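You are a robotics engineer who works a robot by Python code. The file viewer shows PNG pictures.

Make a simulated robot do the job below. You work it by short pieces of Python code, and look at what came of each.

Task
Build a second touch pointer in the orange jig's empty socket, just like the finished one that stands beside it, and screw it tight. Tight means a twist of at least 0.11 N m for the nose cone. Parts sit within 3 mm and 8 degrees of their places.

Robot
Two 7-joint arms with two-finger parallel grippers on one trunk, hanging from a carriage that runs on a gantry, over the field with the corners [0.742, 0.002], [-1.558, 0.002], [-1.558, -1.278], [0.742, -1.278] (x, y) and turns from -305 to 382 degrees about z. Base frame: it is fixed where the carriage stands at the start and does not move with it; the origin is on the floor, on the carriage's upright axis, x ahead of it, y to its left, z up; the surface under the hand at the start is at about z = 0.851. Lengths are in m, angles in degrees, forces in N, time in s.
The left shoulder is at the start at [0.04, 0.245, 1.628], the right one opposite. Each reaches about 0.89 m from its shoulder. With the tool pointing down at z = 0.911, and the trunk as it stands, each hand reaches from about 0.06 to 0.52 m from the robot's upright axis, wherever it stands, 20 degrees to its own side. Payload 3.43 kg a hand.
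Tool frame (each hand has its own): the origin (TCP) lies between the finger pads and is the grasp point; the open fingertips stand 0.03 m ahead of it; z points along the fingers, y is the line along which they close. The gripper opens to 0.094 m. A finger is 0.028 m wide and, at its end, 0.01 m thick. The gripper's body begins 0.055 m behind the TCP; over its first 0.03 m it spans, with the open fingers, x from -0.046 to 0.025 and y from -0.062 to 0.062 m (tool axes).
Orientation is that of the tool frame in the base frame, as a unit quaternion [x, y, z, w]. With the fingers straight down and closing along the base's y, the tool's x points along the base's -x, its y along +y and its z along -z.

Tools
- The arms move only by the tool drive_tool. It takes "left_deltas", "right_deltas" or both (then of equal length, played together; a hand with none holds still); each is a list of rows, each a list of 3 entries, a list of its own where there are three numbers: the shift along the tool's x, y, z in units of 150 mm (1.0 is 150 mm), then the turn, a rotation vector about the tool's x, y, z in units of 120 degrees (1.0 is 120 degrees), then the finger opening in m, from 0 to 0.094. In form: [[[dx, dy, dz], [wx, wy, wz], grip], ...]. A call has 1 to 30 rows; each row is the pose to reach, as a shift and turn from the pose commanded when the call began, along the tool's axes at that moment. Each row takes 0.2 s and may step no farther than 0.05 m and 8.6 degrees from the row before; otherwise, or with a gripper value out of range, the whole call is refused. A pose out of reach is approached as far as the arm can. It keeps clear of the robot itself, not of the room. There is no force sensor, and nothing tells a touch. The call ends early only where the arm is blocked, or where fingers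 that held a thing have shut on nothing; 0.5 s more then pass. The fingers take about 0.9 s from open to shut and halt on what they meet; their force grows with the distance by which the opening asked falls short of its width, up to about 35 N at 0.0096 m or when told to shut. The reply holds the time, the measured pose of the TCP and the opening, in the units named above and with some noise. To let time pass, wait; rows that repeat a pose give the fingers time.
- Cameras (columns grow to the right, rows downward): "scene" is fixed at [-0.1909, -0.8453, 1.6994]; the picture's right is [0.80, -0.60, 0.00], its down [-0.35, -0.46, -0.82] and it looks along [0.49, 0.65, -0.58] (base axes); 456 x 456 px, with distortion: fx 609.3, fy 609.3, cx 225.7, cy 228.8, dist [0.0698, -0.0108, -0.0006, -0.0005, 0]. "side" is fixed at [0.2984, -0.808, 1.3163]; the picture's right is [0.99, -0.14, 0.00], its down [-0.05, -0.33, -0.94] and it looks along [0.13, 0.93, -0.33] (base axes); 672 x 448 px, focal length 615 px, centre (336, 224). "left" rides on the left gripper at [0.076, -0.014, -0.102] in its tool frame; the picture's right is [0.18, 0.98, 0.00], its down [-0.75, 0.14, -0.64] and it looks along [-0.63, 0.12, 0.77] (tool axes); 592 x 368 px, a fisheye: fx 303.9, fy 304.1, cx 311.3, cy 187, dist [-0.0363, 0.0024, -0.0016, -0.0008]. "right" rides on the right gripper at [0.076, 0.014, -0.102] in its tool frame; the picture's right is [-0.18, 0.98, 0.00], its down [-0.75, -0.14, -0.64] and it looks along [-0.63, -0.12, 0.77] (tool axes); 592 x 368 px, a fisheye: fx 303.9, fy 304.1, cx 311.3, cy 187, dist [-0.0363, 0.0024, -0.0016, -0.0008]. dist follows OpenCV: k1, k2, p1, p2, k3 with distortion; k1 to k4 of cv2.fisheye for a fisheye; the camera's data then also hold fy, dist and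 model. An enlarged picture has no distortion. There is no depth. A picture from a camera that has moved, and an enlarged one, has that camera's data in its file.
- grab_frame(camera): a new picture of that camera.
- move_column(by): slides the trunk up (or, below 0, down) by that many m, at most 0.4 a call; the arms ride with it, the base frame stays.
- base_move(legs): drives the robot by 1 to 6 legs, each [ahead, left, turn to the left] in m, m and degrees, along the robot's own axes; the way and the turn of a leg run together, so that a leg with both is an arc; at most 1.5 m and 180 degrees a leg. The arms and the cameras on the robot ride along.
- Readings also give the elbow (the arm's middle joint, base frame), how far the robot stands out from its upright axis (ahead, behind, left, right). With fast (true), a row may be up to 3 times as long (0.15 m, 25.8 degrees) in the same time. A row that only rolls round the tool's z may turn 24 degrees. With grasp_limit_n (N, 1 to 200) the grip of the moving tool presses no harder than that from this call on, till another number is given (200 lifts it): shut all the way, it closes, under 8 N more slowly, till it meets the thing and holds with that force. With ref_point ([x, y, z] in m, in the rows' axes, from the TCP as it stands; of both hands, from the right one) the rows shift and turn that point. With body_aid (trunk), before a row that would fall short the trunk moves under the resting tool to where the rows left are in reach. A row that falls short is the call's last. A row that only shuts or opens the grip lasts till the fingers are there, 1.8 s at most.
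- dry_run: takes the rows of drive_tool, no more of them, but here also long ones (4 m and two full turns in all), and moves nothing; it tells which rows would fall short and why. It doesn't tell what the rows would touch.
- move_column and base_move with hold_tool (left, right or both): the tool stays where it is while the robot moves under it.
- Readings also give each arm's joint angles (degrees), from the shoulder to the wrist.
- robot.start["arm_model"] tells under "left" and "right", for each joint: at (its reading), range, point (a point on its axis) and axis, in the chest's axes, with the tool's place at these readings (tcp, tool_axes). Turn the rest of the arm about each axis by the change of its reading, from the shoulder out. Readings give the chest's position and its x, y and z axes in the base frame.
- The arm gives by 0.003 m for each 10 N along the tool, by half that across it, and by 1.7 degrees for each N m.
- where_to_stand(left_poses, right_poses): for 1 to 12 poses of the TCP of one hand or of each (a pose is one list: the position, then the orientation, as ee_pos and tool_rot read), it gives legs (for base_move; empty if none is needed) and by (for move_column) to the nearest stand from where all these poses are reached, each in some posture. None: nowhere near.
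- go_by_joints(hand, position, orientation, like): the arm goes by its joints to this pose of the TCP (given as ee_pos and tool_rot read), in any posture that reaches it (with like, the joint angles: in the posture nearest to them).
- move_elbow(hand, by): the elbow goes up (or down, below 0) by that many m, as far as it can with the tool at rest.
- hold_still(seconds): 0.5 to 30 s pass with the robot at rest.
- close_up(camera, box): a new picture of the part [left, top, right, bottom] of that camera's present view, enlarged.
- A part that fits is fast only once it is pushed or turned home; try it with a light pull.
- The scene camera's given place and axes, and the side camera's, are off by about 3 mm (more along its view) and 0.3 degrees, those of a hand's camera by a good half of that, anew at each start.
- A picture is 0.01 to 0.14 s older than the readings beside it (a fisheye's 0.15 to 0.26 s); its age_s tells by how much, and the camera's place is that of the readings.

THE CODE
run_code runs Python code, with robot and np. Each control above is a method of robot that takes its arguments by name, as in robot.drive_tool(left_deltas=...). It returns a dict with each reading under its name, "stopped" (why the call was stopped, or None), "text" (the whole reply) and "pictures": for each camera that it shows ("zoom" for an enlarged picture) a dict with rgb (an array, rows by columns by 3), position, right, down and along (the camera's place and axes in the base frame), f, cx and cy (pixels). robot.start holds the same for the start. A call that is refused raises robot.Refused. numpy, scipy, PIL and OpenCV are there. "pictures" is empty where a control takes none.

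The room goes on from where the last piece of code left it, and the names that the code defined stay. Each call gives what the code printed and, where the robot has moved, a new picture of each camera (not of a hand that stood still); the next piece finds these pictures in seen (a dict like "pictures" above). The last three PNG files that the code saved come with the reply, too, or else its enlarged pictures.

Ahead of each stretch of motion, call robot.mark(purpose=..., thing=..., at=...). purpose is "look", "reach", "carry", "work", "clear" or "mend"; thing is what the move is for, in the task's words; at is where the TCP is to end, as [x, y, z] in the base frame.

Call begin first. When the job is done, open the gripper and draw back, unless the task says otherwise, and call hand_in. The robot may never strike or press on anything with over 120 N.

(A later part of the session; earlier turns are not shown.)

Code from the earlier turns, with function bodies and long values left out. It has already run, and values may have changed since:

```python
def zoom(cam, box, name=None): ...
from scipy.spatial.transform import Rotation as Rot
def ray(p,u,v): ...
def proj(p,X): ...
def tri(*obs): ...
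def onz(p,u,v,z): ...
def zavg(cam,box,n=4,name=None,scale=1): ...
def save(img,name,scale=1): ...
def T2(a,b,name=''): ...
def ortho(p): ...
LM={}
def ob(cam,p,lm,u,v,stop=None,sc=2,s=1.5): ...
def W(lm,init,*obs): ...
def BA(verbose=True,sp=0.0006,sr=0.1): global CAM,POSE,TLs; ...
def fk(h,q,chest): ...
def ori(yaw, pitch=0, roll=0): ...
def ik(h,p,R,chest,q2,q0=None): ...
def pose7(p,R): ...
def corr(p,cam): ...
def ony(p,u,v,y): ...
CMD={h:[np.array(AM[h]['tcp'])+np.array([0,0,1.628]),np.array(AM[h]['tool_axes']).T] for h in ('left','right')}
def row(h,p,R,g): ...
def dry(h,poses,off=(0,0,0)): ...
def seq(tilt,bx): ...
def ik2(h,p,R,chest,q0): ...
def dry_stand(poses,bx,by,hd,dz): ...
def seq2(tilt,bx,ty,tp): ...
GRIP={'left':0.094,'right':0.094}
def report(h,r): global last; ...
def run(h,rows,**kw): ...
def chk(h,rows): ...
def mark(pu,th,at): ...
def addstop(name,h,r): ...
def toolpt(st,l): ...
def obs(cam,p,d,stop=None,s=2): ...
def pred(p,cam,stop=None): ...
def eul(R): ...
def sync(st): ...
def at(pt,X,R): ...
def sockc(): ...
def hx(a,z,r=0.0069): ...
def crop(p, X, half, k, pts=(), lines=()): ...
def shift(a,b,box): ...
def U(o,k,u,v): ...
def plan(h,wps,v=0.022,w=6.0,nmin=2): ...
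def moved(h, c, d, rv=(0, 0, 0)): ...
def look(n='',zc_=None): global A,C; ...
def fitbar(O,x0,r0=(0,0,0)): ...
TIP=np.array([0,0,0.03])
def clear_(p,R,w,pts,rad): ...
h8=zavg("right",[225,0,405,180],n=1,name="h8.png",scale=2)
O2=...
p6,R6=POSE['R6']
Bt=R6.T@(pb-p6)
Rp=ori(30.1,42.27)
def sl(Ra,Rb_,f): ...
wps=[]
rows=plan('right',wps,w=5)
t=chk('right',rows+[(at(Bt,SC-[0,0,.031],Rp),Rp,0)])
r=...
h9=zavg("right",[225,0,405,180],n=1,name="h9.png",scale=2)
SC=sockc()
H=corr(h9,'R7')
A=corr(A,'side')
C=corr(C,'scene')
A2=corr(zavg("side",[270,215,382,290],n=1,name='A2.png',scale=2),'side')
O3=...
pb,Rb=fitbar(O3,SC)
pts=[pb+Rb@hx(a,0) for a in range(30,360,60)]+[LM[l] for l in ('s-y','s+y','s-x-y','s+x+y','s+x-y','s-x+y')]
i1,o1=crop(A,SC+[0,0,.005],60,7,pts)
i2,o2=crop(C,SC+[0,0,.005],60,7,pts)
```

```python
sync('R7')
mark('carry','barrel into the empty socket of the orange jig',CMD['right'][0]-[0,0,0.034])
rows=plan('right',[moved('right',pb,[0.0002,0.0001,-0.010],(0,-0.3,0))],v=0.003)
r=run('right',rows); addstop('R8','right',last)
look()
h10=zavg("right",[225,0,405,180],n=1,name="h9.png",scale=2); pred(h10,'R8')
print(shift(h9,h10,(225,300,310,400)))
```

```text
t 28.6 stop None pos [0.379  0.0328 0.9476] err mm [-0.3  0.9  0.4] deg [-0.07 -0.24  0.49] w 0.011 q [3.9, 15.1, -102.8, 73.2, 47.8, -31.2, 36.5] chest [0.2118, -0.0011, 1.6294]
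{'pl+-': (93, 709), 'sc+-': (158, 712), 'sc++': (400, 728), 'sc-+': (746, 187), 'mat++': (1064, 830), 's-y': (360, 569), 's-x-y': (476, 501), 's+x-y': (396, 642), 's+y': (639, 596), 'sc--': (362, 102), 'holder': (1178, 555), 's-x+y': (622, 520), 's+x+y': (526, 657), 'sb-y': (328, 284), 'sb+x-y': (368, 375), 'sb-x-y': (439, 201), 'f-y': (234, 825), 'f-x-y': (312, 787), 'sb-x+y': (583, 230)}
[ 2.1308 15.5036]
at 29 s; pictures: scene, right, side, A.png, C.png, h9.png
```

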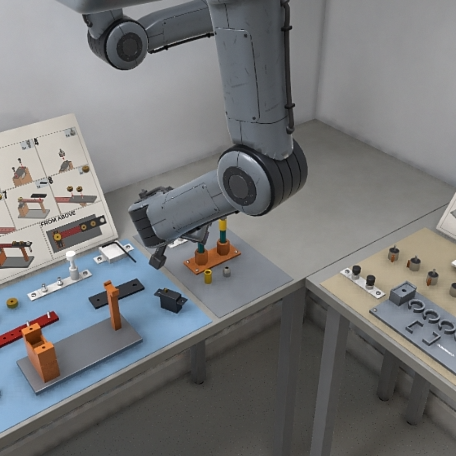

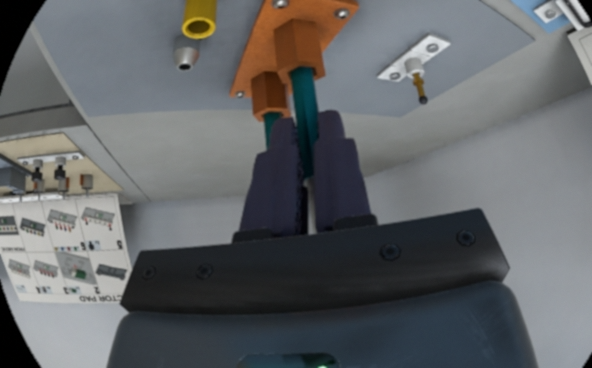

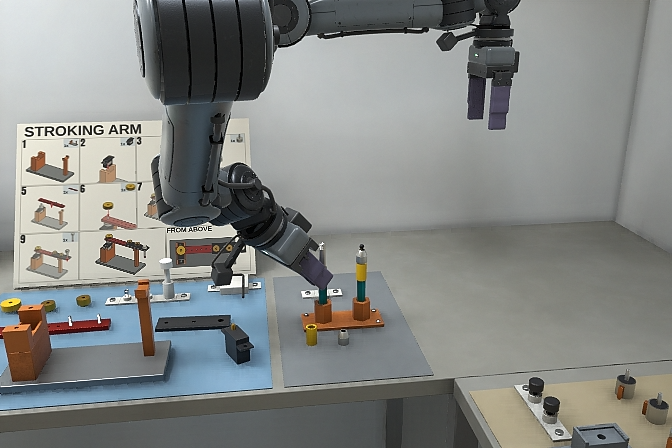

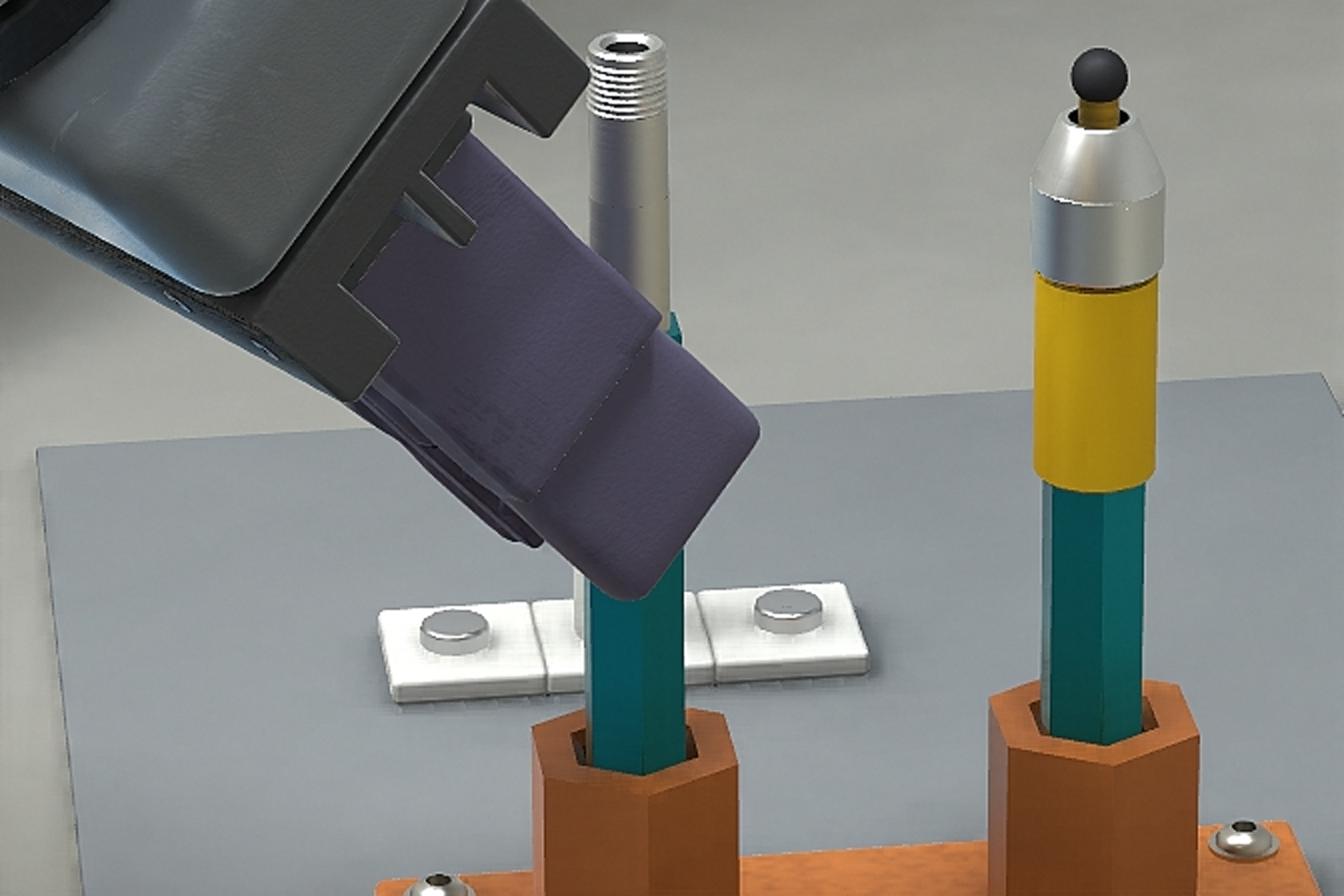

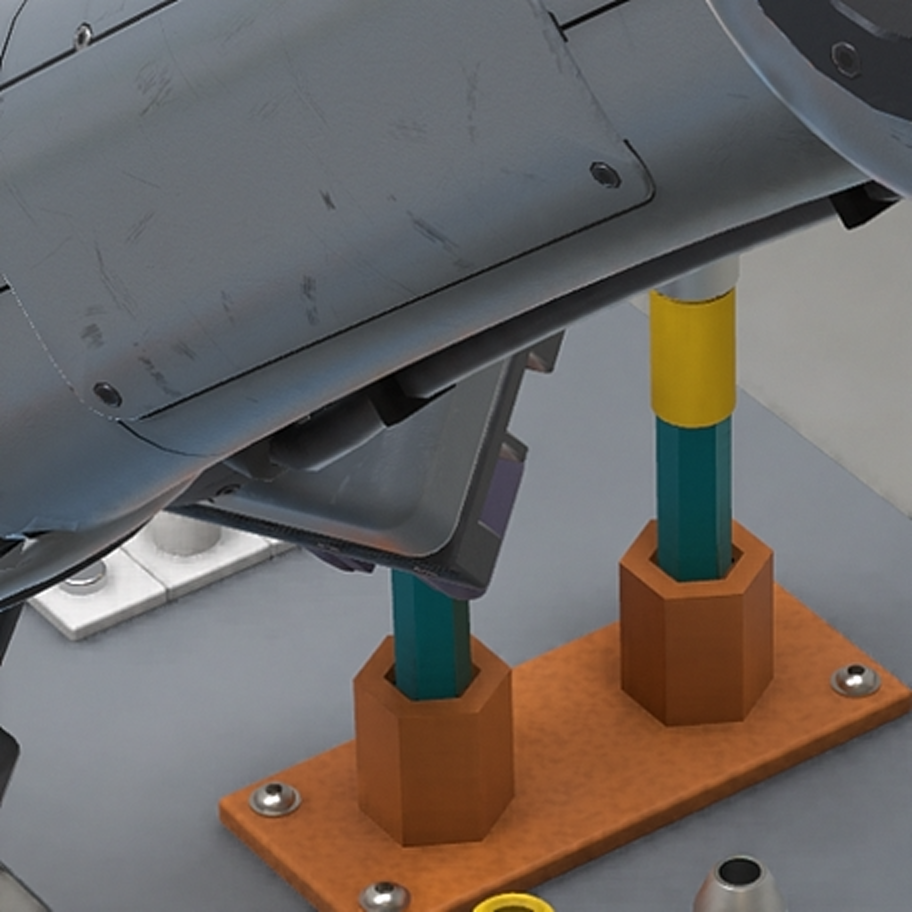

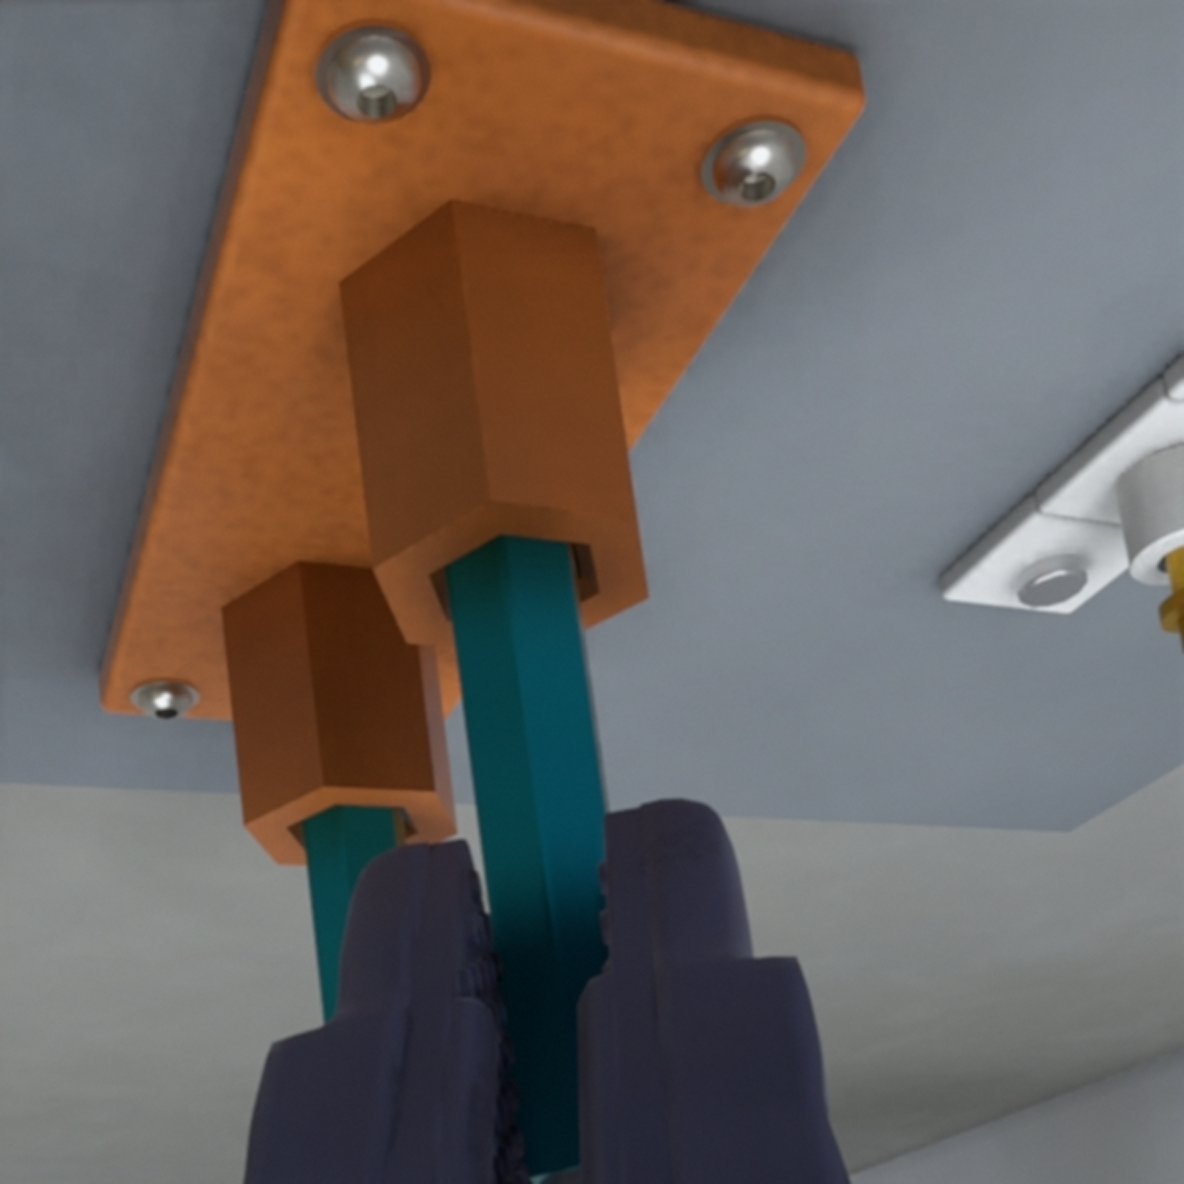

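```python
rows=plan('right',[moved('right',pb,[0,0,-0.0243])],v=0.005)
r=run('right',rows); addstop('R9','right',last)
look()
print(2*proj(A,SC+[0,0,0.1014-0.0289]))
```

```text
t 30.3 stop None pos [0.3781 0.0336 0.9234] err mm [-1.2  1.7  0.5] deg [-0.07 -0.24  0.49] w 0.011 q [2.9, 12.5, -101.7, 66.0, 45.7, -27.6, 39.6] chest [0.2118, -0.0011, 1.6295]
[629.2219 222.3567]
at 30 s; pictures: scene, right, side, A.png, C.png
```

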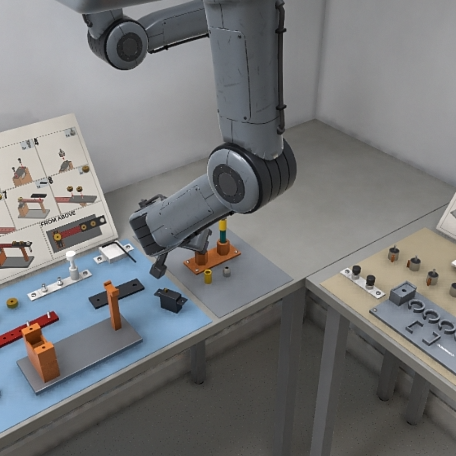

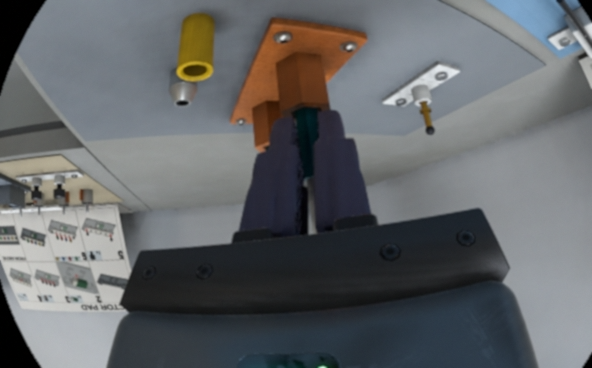

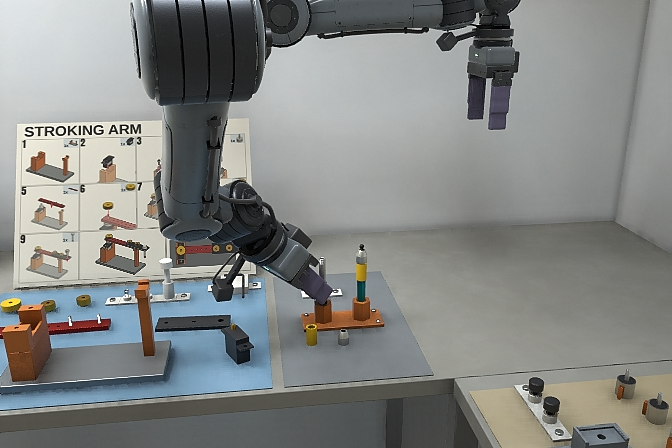

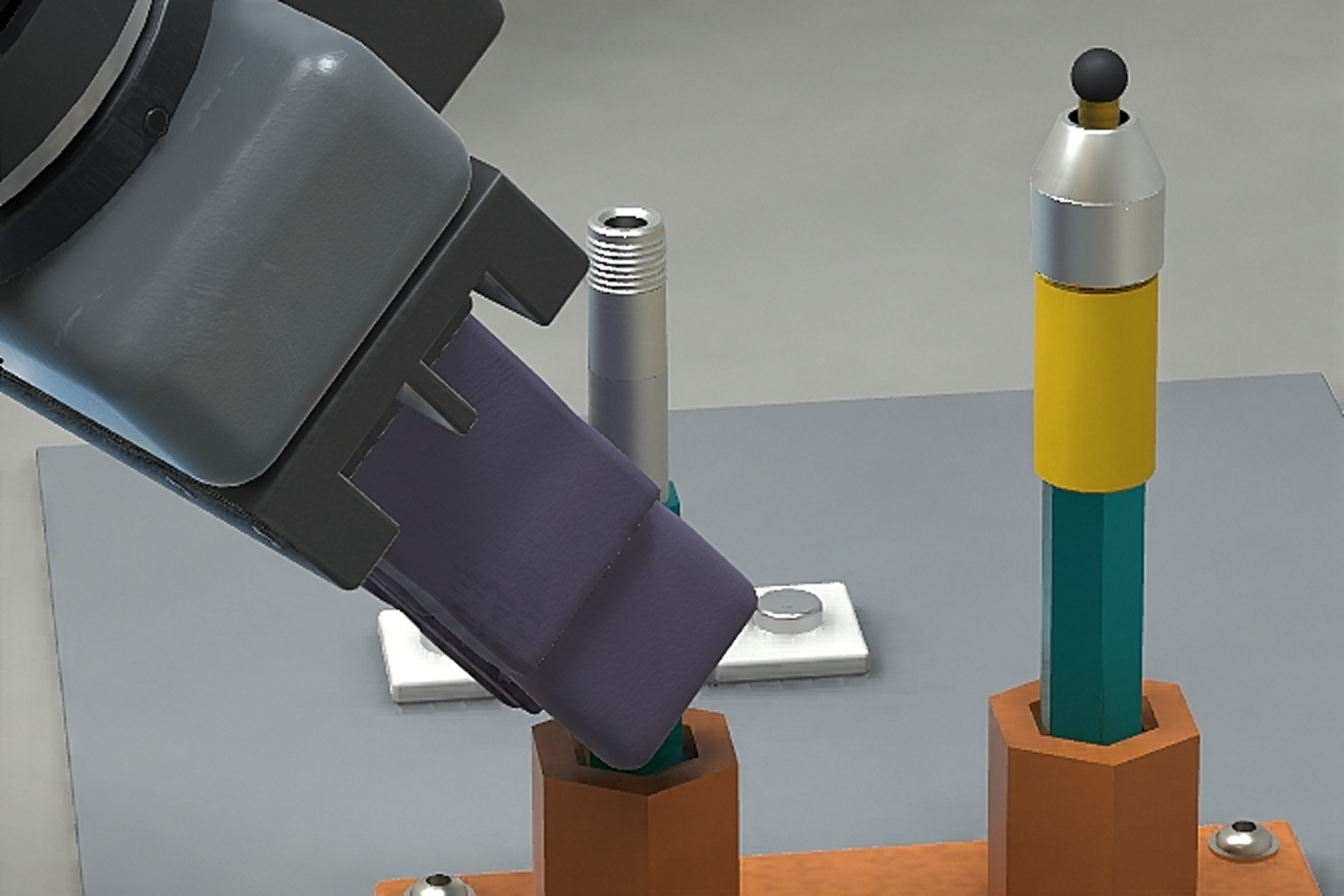

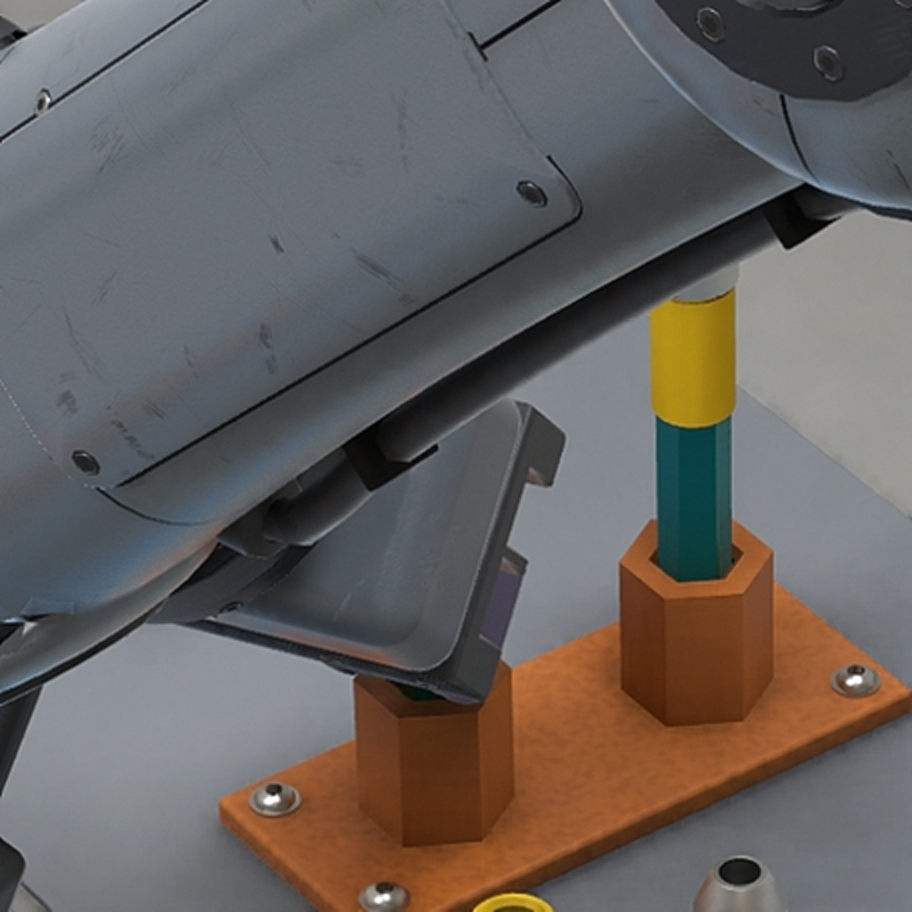

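```python
def clear_(p,R,w,pts,rad):
    q=(np.asarray(pts)-p)@R; d=[]
    bx=lambda qq,lo,hi: np.linalg.norm(np.maximum(0,np.maximum(np.array(lo)-qq,qq-np.array(hi))),axis=1).min()
    for sy in(-1,1):
        for lo,hi in (([-.014,w/2,0],[.014,w/2+.011,.03]),([-.016,w/2-.002,-.055],[.016,w/2+.017,.002])): d.append(bx(q*[1,sy,1],lo,hi))
    d+=[bx(q,[-.025,-.052,-.12],[.025,.052,-.055]),bx(q,[-.046,-.03,-.12],[0,.03,-.066]),bx(q,[.058,-.008,-.135],[.108,.038,-.085])]
    return round(float(1000*(min(d)-rad)),1)
bar=[[SC[0],SC[1],z] for z in np.linspace(.89,.956,40)]; fin=[[0.4565,0.042,z] for z in np.linspace(.89,.972,40)]
SL=LM['sleeve'].copy(); slv=[[SL[0],SL[1],z] for z in np.linspace(.855,.877,12)]; sock=[[SC[0],SC[1],z] for z in np.linspace(.86,.876,8)]
Rs=ori(30); ps=at(TIP,SL-[0,0,0.015],Rs); print(SL,ps)
p0,R0=CMD['right']
GRIP['right']=0.034
Ra=ori(30,36); Rb_=ori(30,6)
rows=plan('right',[(at(TIP,[0.372,0.027,0.914],Ra),Ra,None,2),(at(TIP,[0.371,-0.013,0.897],Rb_),Rb_),(at(TIP,SL+[0,0,0.003],Rs),Rs,None,1.6),(ps,Rs,None,2)])
print([(clear_(p,R,.034,bar,.007),clear_(p,R,.034,slv,.008),clear_(p,R,.034,sock,.0146)) for p,R,g in rows])
t=chk('right',rows); print(len(rows),t)
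ok=min(min(clear_(p,R,.034,bar,.007),clear_(p,R,.034,slv,.008)) for p,R,g in rows)>6
if ok and 'every row' in t:
    mark('clear','barrel seated in the socket',p0)
    run('right',[(p0,R0,0.034)])
    mark('reach','yellow sleeve',ps)
    run('right',rows); addstop('R10','right',last)
    A=corr(zavg("side",[255,250,405,350],n=1,name="A.png",scale=2),'side'); C=corr(zavg("scene",[160,195,260,295],n=1,name="C.png",scale=2),'scene')
    h11=zavg("right",[225,60,405,240],n=1,name="h9.png",scale=2); pred(h11,'R10'); pred(A,'side','R10'); pred(C,'scene','R10')
```

```text
[ 0.3734 -0.0165  0.88  ] [ 0.3734 -0.0165  0.895 ]
[(9.6, 31.3, 12.8), (8.7, 29.5, 18.4), (10.0, 26.7, 27.2), (16.3, 24.7, 35.2), (16.8, 21.4, 35.3), (18.3, 18.6, 33.0), (22.3, 17.2, 31.2), (26.2, 16.8, 29.8), (29.1, 16.1, 28.7), (28.2, 13.2, 25.9), (16.7, 9.6, 23.0), (10.1, 9.0, 22.6), (6.0, 9.0, 22.6), (4.3, 9.0, 22.6), (4.0, 9.0, 22.6), (3.9, 9.0, 22.6)]
16 every row is in reach
at 30 s; pictures: scene, side
```

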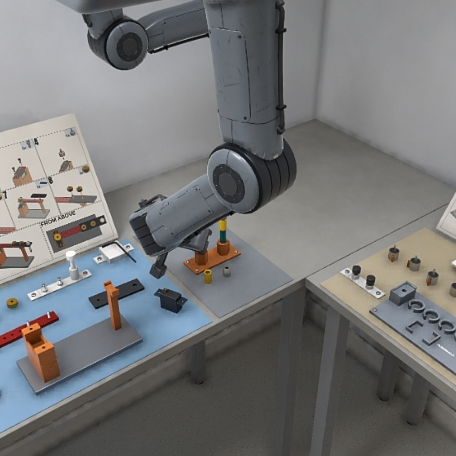

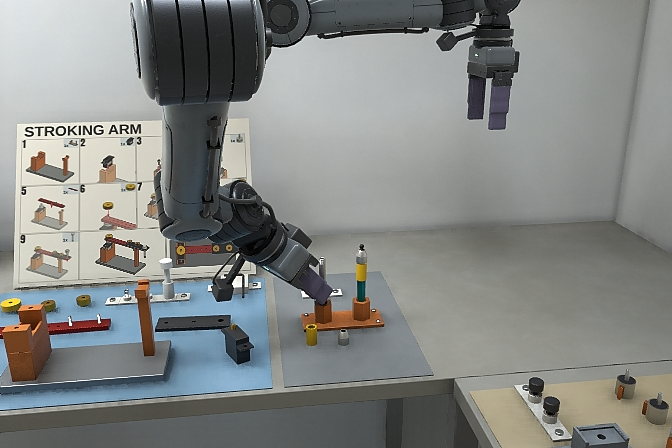

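```python
Rs=ori(26,8); ps=at(TIP,SL-[0,0,0.015],Rs)
Ra=ori(30,37); Rb_=ori(27,13)
GRIP['right']=0.034
rows=plan('right',[(at(TIP,[0.372,0.027,0.914],Ra),Ra,None,2),(at(TIP,[0.371,-0.013,0.897],Rb_),Rb_),(at(TIP,SL+[0,0,0.003],Rs),Rs,None,1.6),(ps,Rs,None,2)])
print([(clear_(p,R,.034,bar,.007),clear_(p,R,.034,slv,.008),clear_(p,R,.034,sock,.0146)) for p,R,g in rows])
t=chk('right',rows); print(len(rows),t)
ok=min(min(clear_(p,R,.034,bar,.007),clear_(p,R,.034,slv,.008)) for p,R,g in rows)>6
if ok and 'every row' in t:
    mark('clear','barrel seated in the socket',p0)
    run('right',[(p0,R0,0.034)])
    mark('reach','yellow sleeve',ps)
    run('right',rows); addstop('R10','right',last)
    A=corr(zavg("side",[255,250,405,350],n=1,name="A.png",scale=2),'side'); C=corr(zavg("scene",[160,195,260,295],n=1,name="C.png",scale=2),'scene')
    h11=zavg("right",[225,60,405,240],n=1,name="h9.png",scale=2); pred(h11,'R10'); pred(A,'side','R10'); pred(C,'scene','R10')
```

```text
[(9.4, 31.5, 12.7), (8.2, 29.9, 18.3), (9.6, 27.0, 27.1), (16.0, 24.7, 34.9), (16.8, 21.1, 35.4), (18.8, 17.7, 33.1), (23.6, 16.1, 31.1), (27.4, 16.1, 29.4), (28.9, 13.7, 26.4), (26.7, 9.8, 22.2), (20.4, 9.0, 21.2), (16.7, 9.0, 21.2), (15.1, 9.0, 21.2), (14.8, 9.0, 21.2), (14.8, 9.0, 21.2)]
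15 every row is in reach
t 31.1 stop None pos [0.3796 0.0316 0.923 ] err mm [ 0.3 -0.3  0.1] deg [-0.07 -0.24  0.49] w 0.0338 q [2.9, 12.5, -101.6, 65.8, 45.5, -27.5, 39.8] chest [0.2118, -0.0011, 1.6294]
t 34.2 stop None pos [ 0.3698 -0.018   0.895 ] err mm [0.2 0.3 0.2] deg [-0.06 -0.13  0.06] w 0.0338 q [-0.2, 15.9, -75.9, 74.7, 4.6, -54.1, 46.7] chest [0.2118, -0.0011, 1.6289]
{'pl--': (939, 498), 'sleeve': (564, 668), 'cone': (389, 936), 's-y': (966, 1000), 's-x-y': (1103, 927), 's+x-y': (980, 1086), 'sc--': (991, 603), 's+x+y': (1114, 1109), 'sb-y': (915, 768), 'sb+x-y': (933, 855), 'sb-x-y': (1035, 693), 'sb-x+y': (1165, 718)}
{'pad--': (636, 772), 'pad-+': (522, 686), 'pad+-': (498, 843), 'pad++': (384, 752), 'scr0': (426, 407), 'scr1': (366, 364), 'scr2': (225, 266), 'scr3': (170, 228), 'fs+': (515, 439), 'fs-': (597, 402)}
{'pad--': (530, 728), 'pad-+': (399, 686), 'pad+-': (478, 808), 'pad++': (344, 763), 'scr0': (504, 579), 'scr1': (433, 556), 'scr2': (261, 502), 'scr3': (192, 480), 'fs+': (521, 570), 'fs-': (553, 526)}
at 34 s; pictures: scene, right, side, A.png, C.png, h9.png
```

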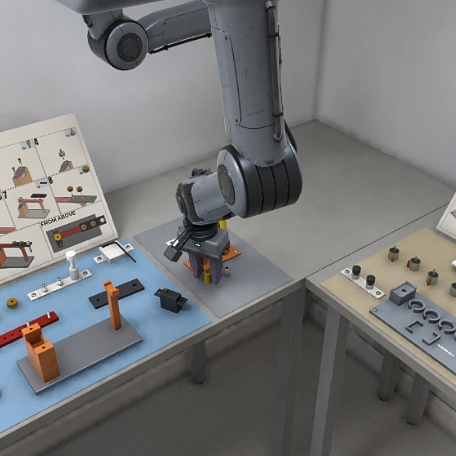

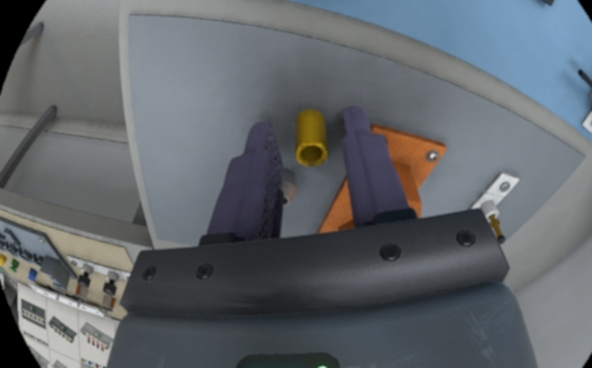

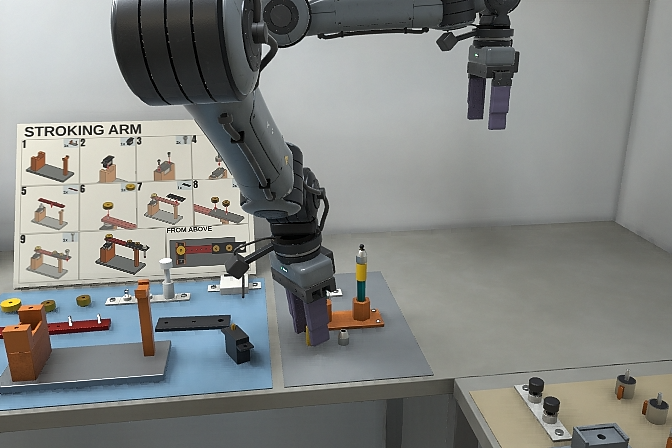

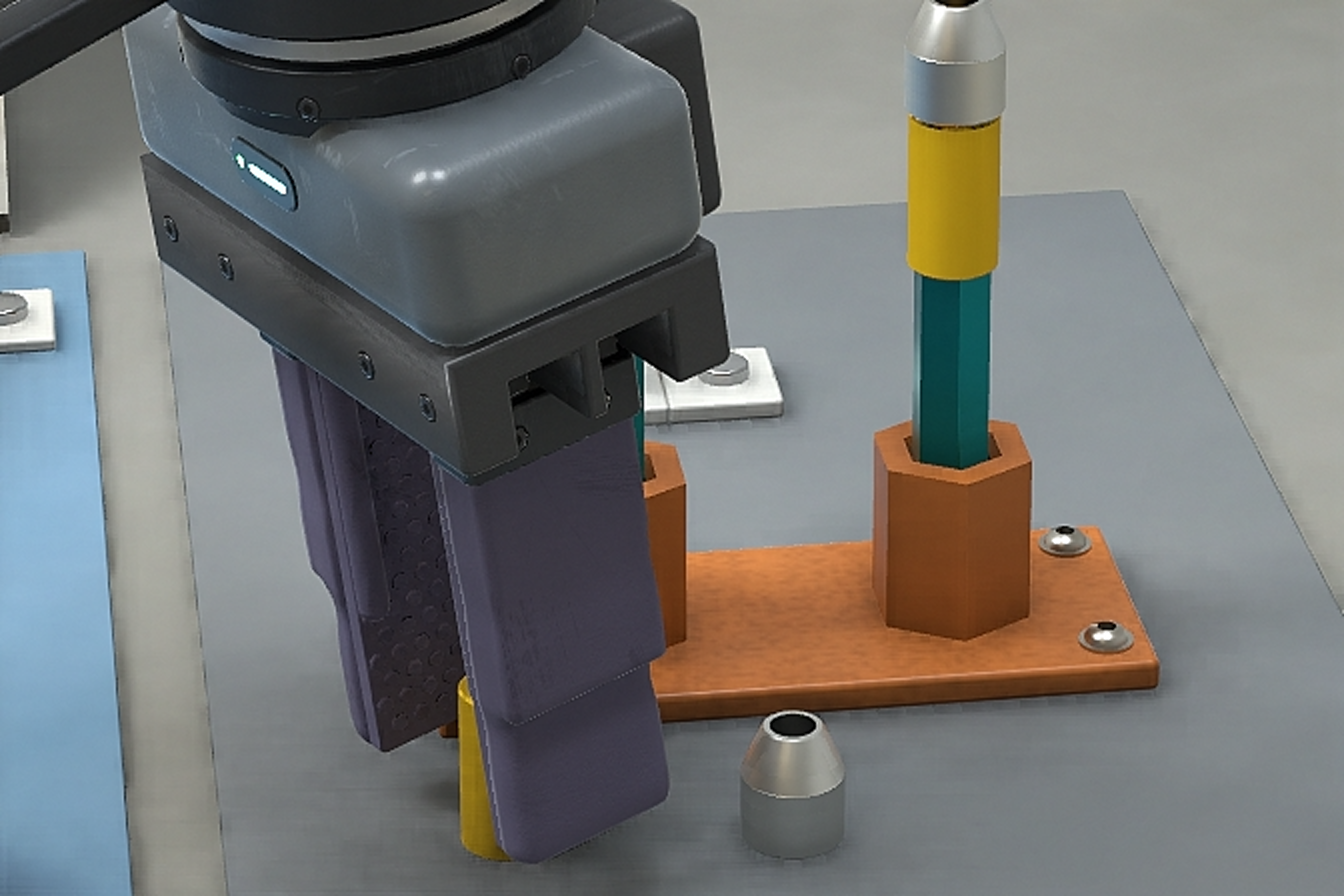

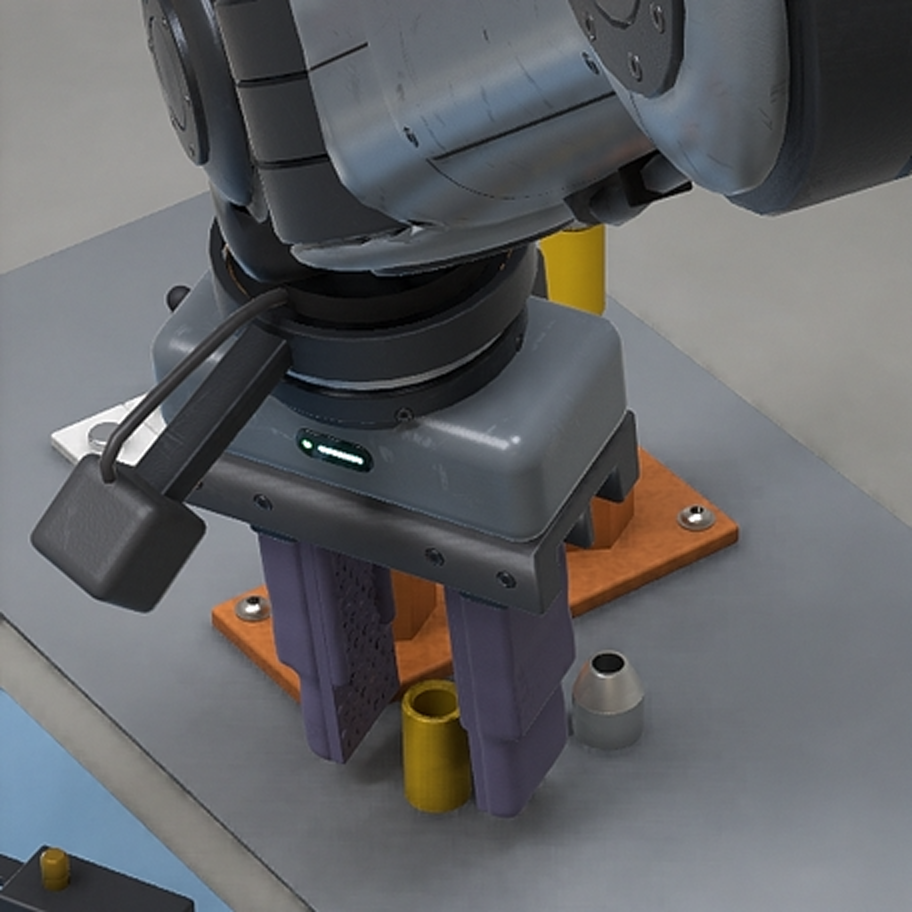

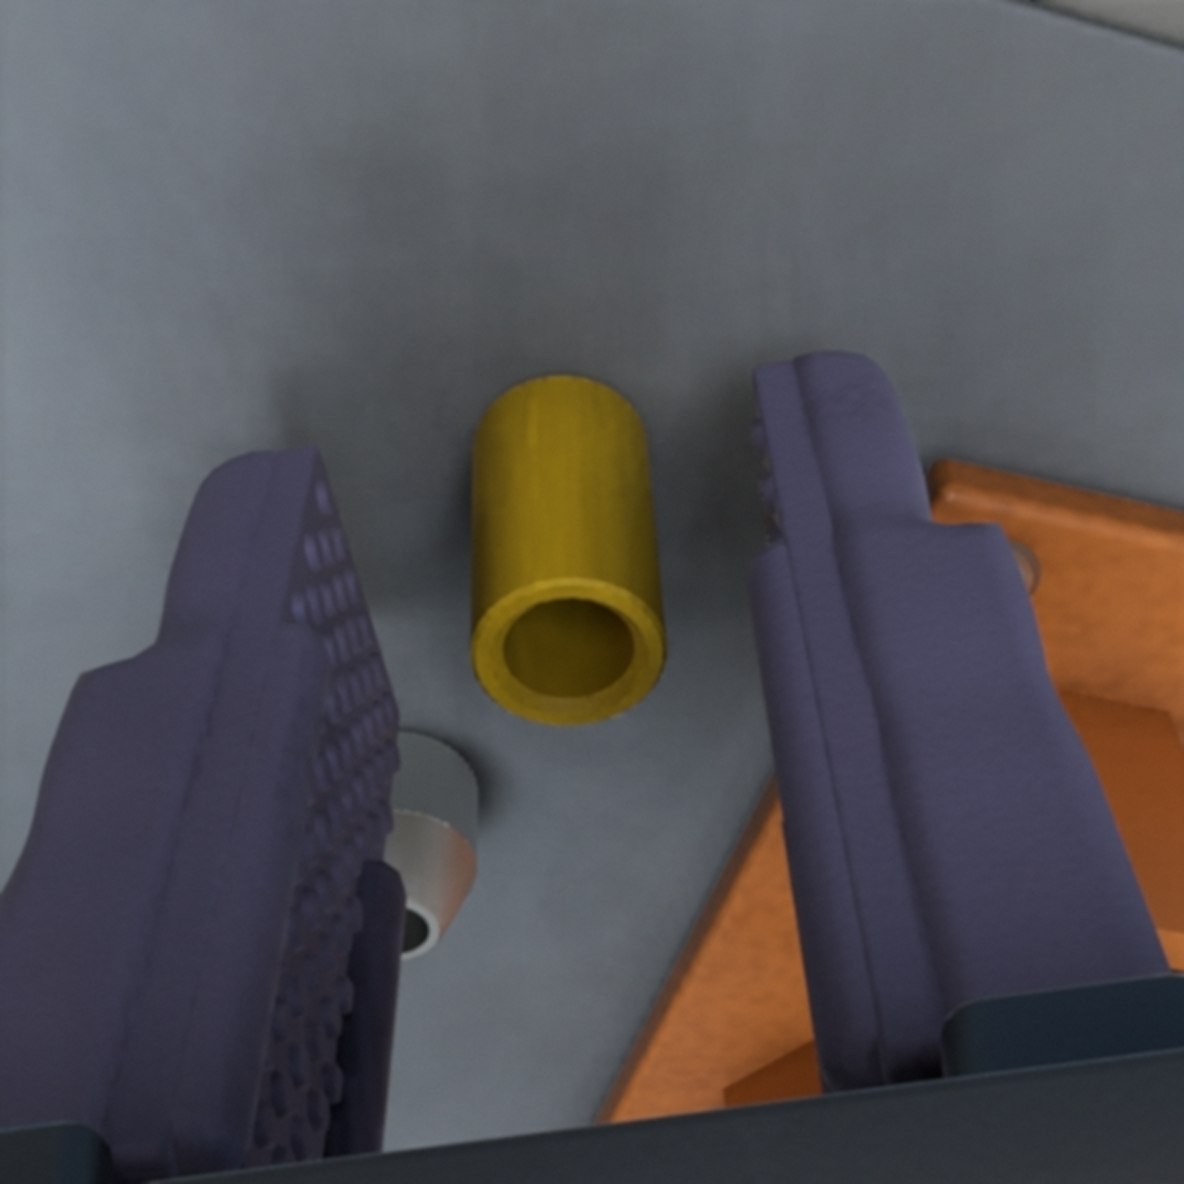

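```python
obs('R10',h11,{'sleeve':(569,654)},s=3)
obs('side',A,{'scr0':(427,408),'scr1':(366,365),'scr2':(225,267),'scr3':(171,228),'pad++':(385,751)},'R10',1.5)
obs('scene',C,{'scr0':(505,579),'scr1':(434,556),'scr2':(262,502),'pad++':(345,763)},'R10',1.5)
BA(verbose=False,sp=0.001,sr=0.2); SC=sockc(); SL=LM['sleeve'].copy(); sync('R10'); p1,R1=POSE['R10']
print(p1,eul(R1),R1.T@(SL-p1)*1000)
r=run('right',[(p1,R1,0.0)])
St=R1.T@(SL-[0,0,0.0285]-p1); St[1]=0; print(St)
Rs=ori(20,eul(R1)[1]); BT=SC+[0,0,0.0725]
rows=plan('right',[(at(St,SL+[0,0,0.02],R1),R1),(at(St,[0.379,-0.002,0.962],Rs),Rs),(at(St,BT+[-0.002,-0.005,0.012],Rs),Rs,None,1.3),(at(St,BT+[0,0,0.005],Rs),Rs,None,4)])
print([(clear_(p,R,.015,bar,.007),(1000*(p+R@St-BT)).round().tolist()) for p,R,g in rows])
t=chk('right',rows); print(len(rows),t)
if 'every row' in t and 0.012<r['right_width']<0.017:
    mark('carry','yellow sleeve onto the barrel',at(St,BT-[0,0,0.0377],Rs))
    run('right',rows); addstop('R11','right',last)
def look():
    global A,C
    A=corr(zavg("side",[270,222,382,297],n=1,name="A.png",scale=2),'side'); C=corr(zavg("scene",[165,180,241,256],n=1,name="C.png",scale=2),'scene')
look()
h12=zavg("right",[250,50,370,170],n=1,name="h9.png",scale=2); pred(h12,'R11'); pred(A,'side','R11')
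```

```text
[ 0.37   -0.0182  0.8952] [26.0463  8.2706 -0.0749] [-1.4804  0.2331 15.7679]
t 35.2 stop None pos [ 0.3698 -0.0179  0.895 ] err mm [-0.2  0.3 -0.2] deg [-0.11  0.14  0.02] w 0.0144 q [-0.2, 15.9, -76.0, 74.7, 4.6, -54.1, 46.7] chest [0.2118, -0.0011, 1.6289]
[0.0026 0.     0.044 ]
[(18.2, [-23.0, -59.0, -103.0]), (27.5, [-23.0, -59.0, -91.0]), (31.7, [-23.0, -59.0, -72.0]), (31.0, [-23.0, -58.0, -50.0]), (28.3, [-22.0, -54.0, -25.0]), (25.7, [-19.0, -48.0, -4.0]), (24.2, [-16.0, -39.0, 5.0]), (22.8, [-8.0, -21.0, 10.0]), (23.7, [-2.0, -6.0, 12.0]), (22.3, [-1.0, -2.0, 10.0]), (19.6, [-0.0, -0.0, 8.0]), (17.8, [-0.0, -0.0, 6.0]), (17.3, [-0.0, -0.0, 5.0]), (17.2, [0.0, -0.0, 5.0])]
14 every row is in reach
t 38.2 stop None pos [0.3927 0.0403 1.0093] err mm [-0.5 -0.5  0.2] deg [0.   0.12 0.44] w 0.0144 q [1.1, 14.6, -75.5, 93.2, 7.6, -74.5, 48.2] chest [0.2117, -0.0011, 1.6291]
{'pl+-': (200, 816), 'sc+-': (273, 789), 'sc++': (601, 830), 's-y': (388, 138), 's+x-y': (458, 301), 's+y': (747, 193), 's-x+y': (685, 22), 's+x+y': (629, 329), 'sb+x-y': (465, 140), 'f-y': (316, 760), 'f-x-y': (406, 659)}
{'pad--': (750, 276), 'pad-+': (693, 240), 'pad+-': (562, 347), 'pad++': (504, 306)}
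at 38 s; pictures: scene, right, side, A.png, C.png, h9.png
```

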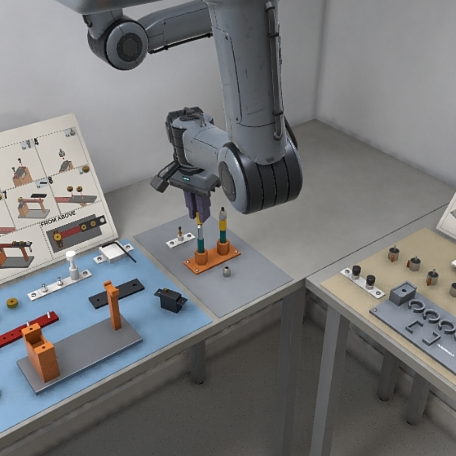

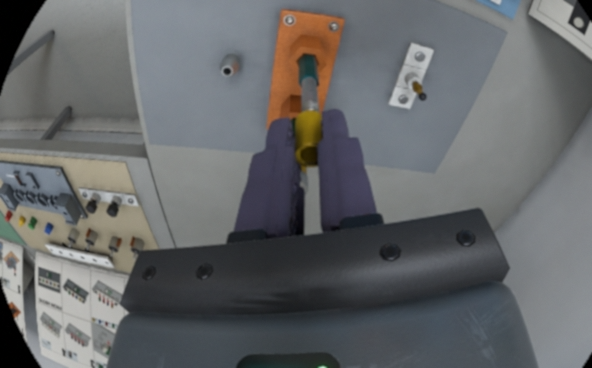

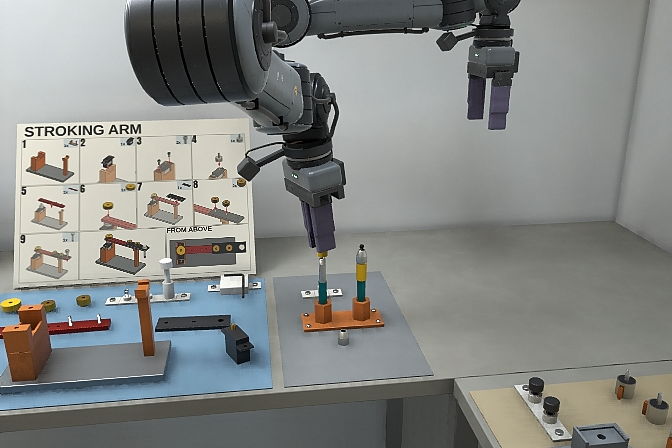

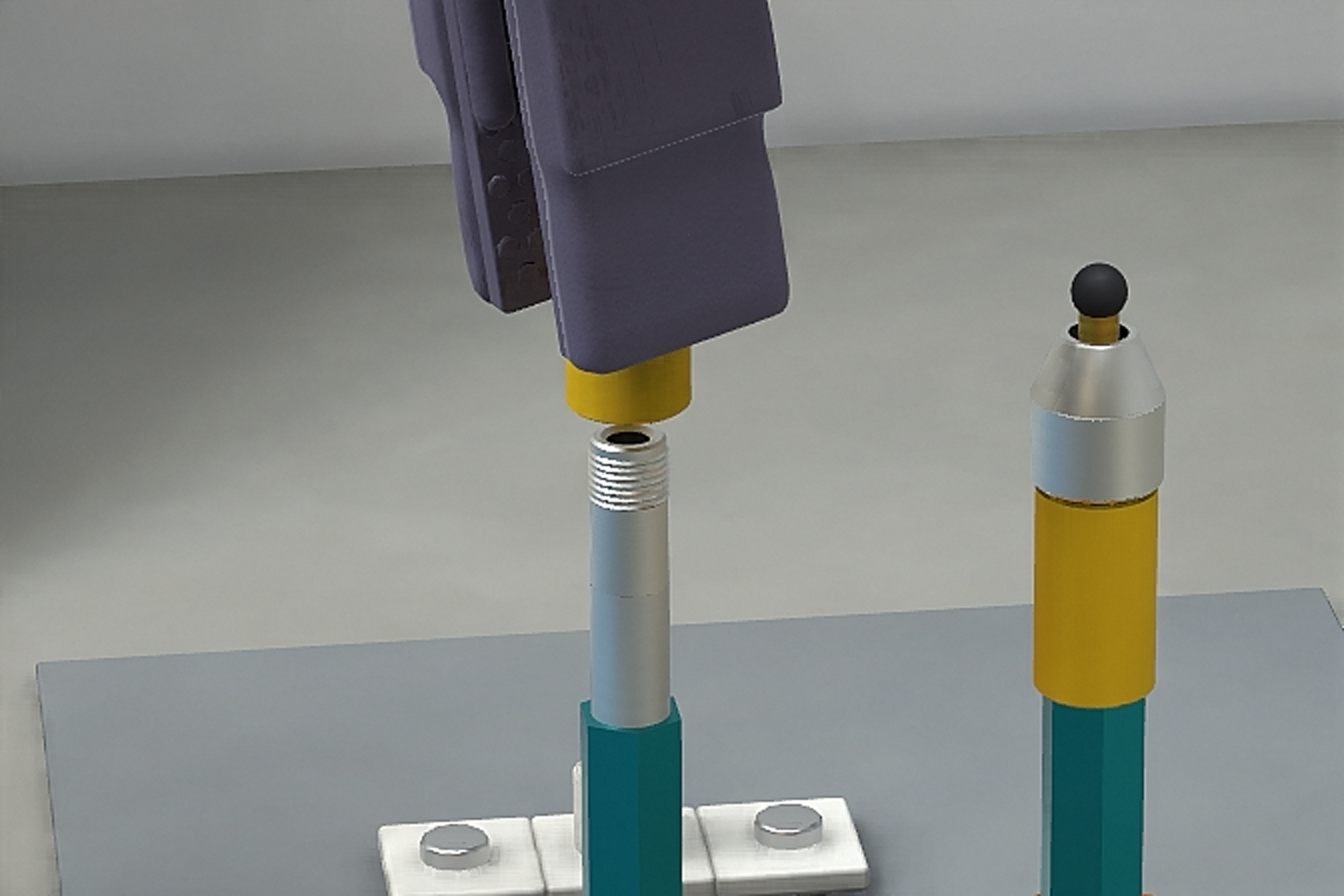

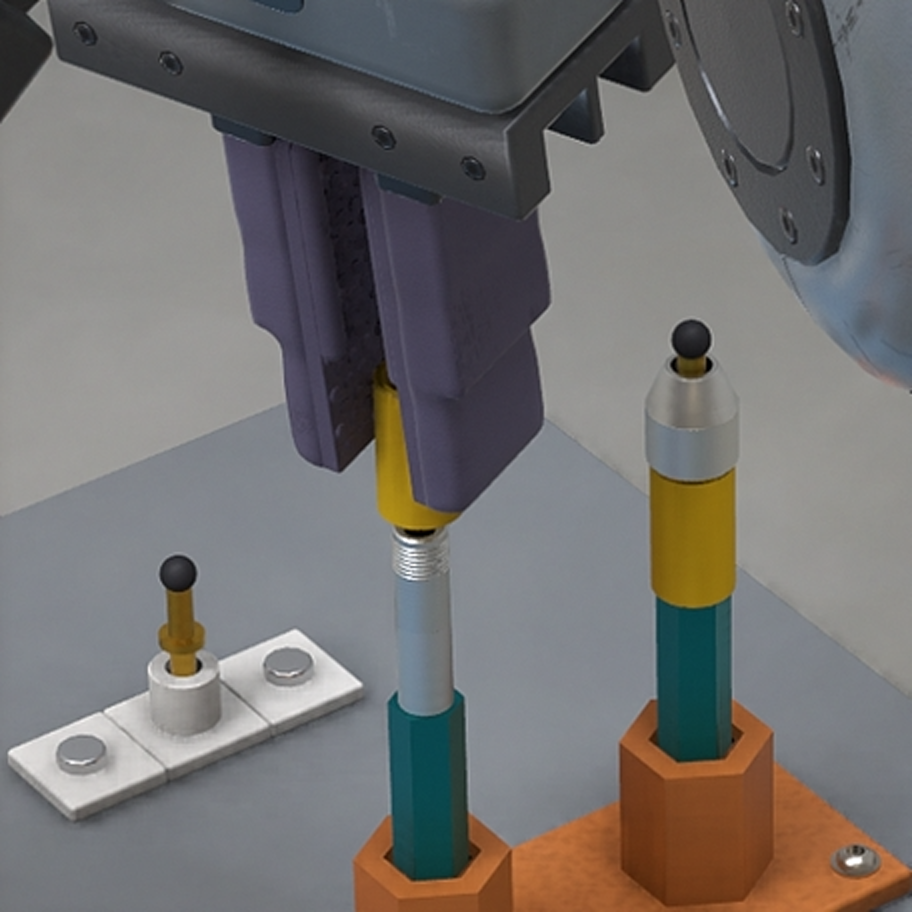

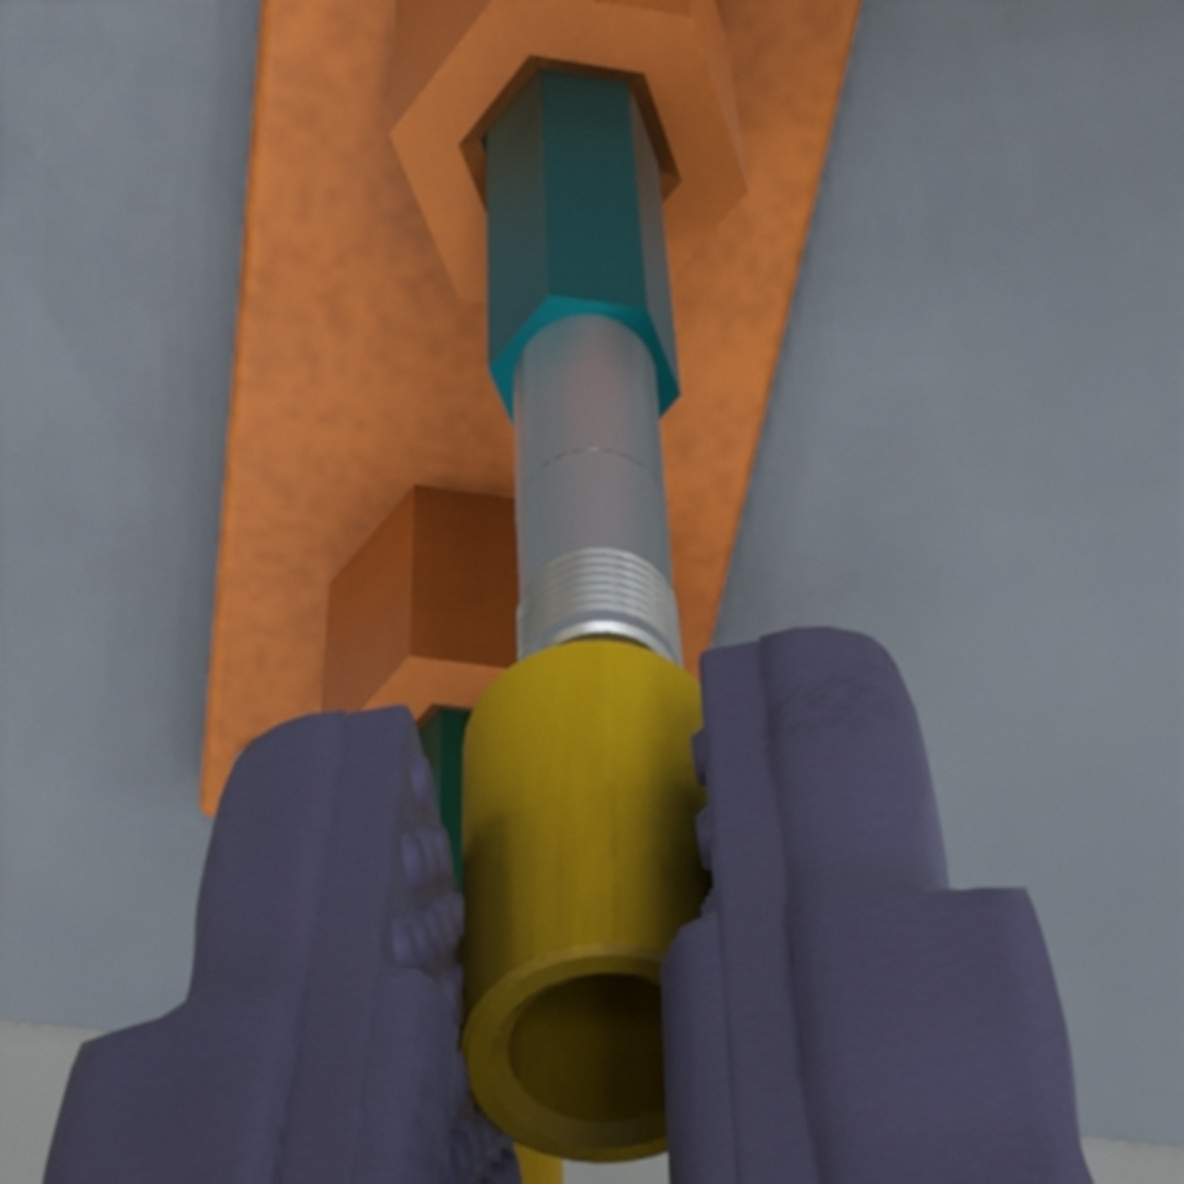

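```python
obs('R11',h12,{'s-y':(390,133),'s+y':(749,190),'s-x+y':(689,18),'s+x-y':(460,298),'f-x-y':(410,657)})
obs('side',A,{'pad++':(505,312)},'R11',1.5)
obs('scene',C,{'scr0':(473,168),'scr1':(384,137),'scr2':(171,63),'scr3':(84,33),'pad++':(338,471)},'R11',1.5)
BA(verbose=False,sp=0.001,sr=0.2); SC=sockc(); print((POSE['R11'][0]-CMD['right'][0])*1000,eul(POSE['R11'][1]))
H=corr(h12,'R11'); A=corr(A,'side'); C=corr(C,'scene')
pb,Rb=fitbar([(H,(270,1),490,367),(H,(210,1),549,295),(H,(150,1),646,309),(H,(90,1),680,393),(A,(None,2),628,435),(A,(210,1),587,723),(A,(270,1),637,730),(A,(330,1),681,717),(C,(150,1),388,700),(C,(330,1),465,697)]+
   [(p,(a,0))+tuple(2*proj(p,SC+hx(a,-0.0289))) for p in (A,C) for a in (30,210)],SC-[0,0,.0289])
BT=pb+Rb@[0,0,.1014]; print('top-SC',(BT-SC)*1000)
sync('R11'); p1,R1=POSE['R11']; sb=p1+R1@St; print('sleeve bottom - top',(sb-BT)*1000)
def circ(c,r): return [np.asarray(c)+[r*np.cos(a),r*np.sin(a),0] for a in np.linspace(0,2*np.pi,48)]
L=[circ(BT,.0047),circ(sb,.0077),circ(sb+[0,0,.0285],.0075)]
save(np.hstack([crop(A,BT,50,6,lines=L)[0],crop(C,BT,50,6,lines=L)[0],crop(H,BT+[0,0,.02],150,2,lines=L)[0]]),'a.png')
```

```text
[-0.3261 -0.8525 -0.2178] [20.4648  8.3018  0.1098]
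[-2.3  3.3 -0.3  1.2  1.5  0.6  0.9  2.7 -3.3 -0.3 -1.8  2.1 -1.2  3.  -2.   1.6 -1.1  3.1 -1.6 -0.4 -1.6 -0.5 -0.8 -0.1 -0.1  0.3  0.8  0.5]
ring centre - SC mm [ -0.21  -0.43 -28.62] tilt y,x, roll [-0.17 -0.45  0.79]
top-SC [-0.5035  0.3714 72.7786]
sleeve bottom - top [ 0.2307 -1.1386  4.4731]
at 38 s; pictures: a.png
```

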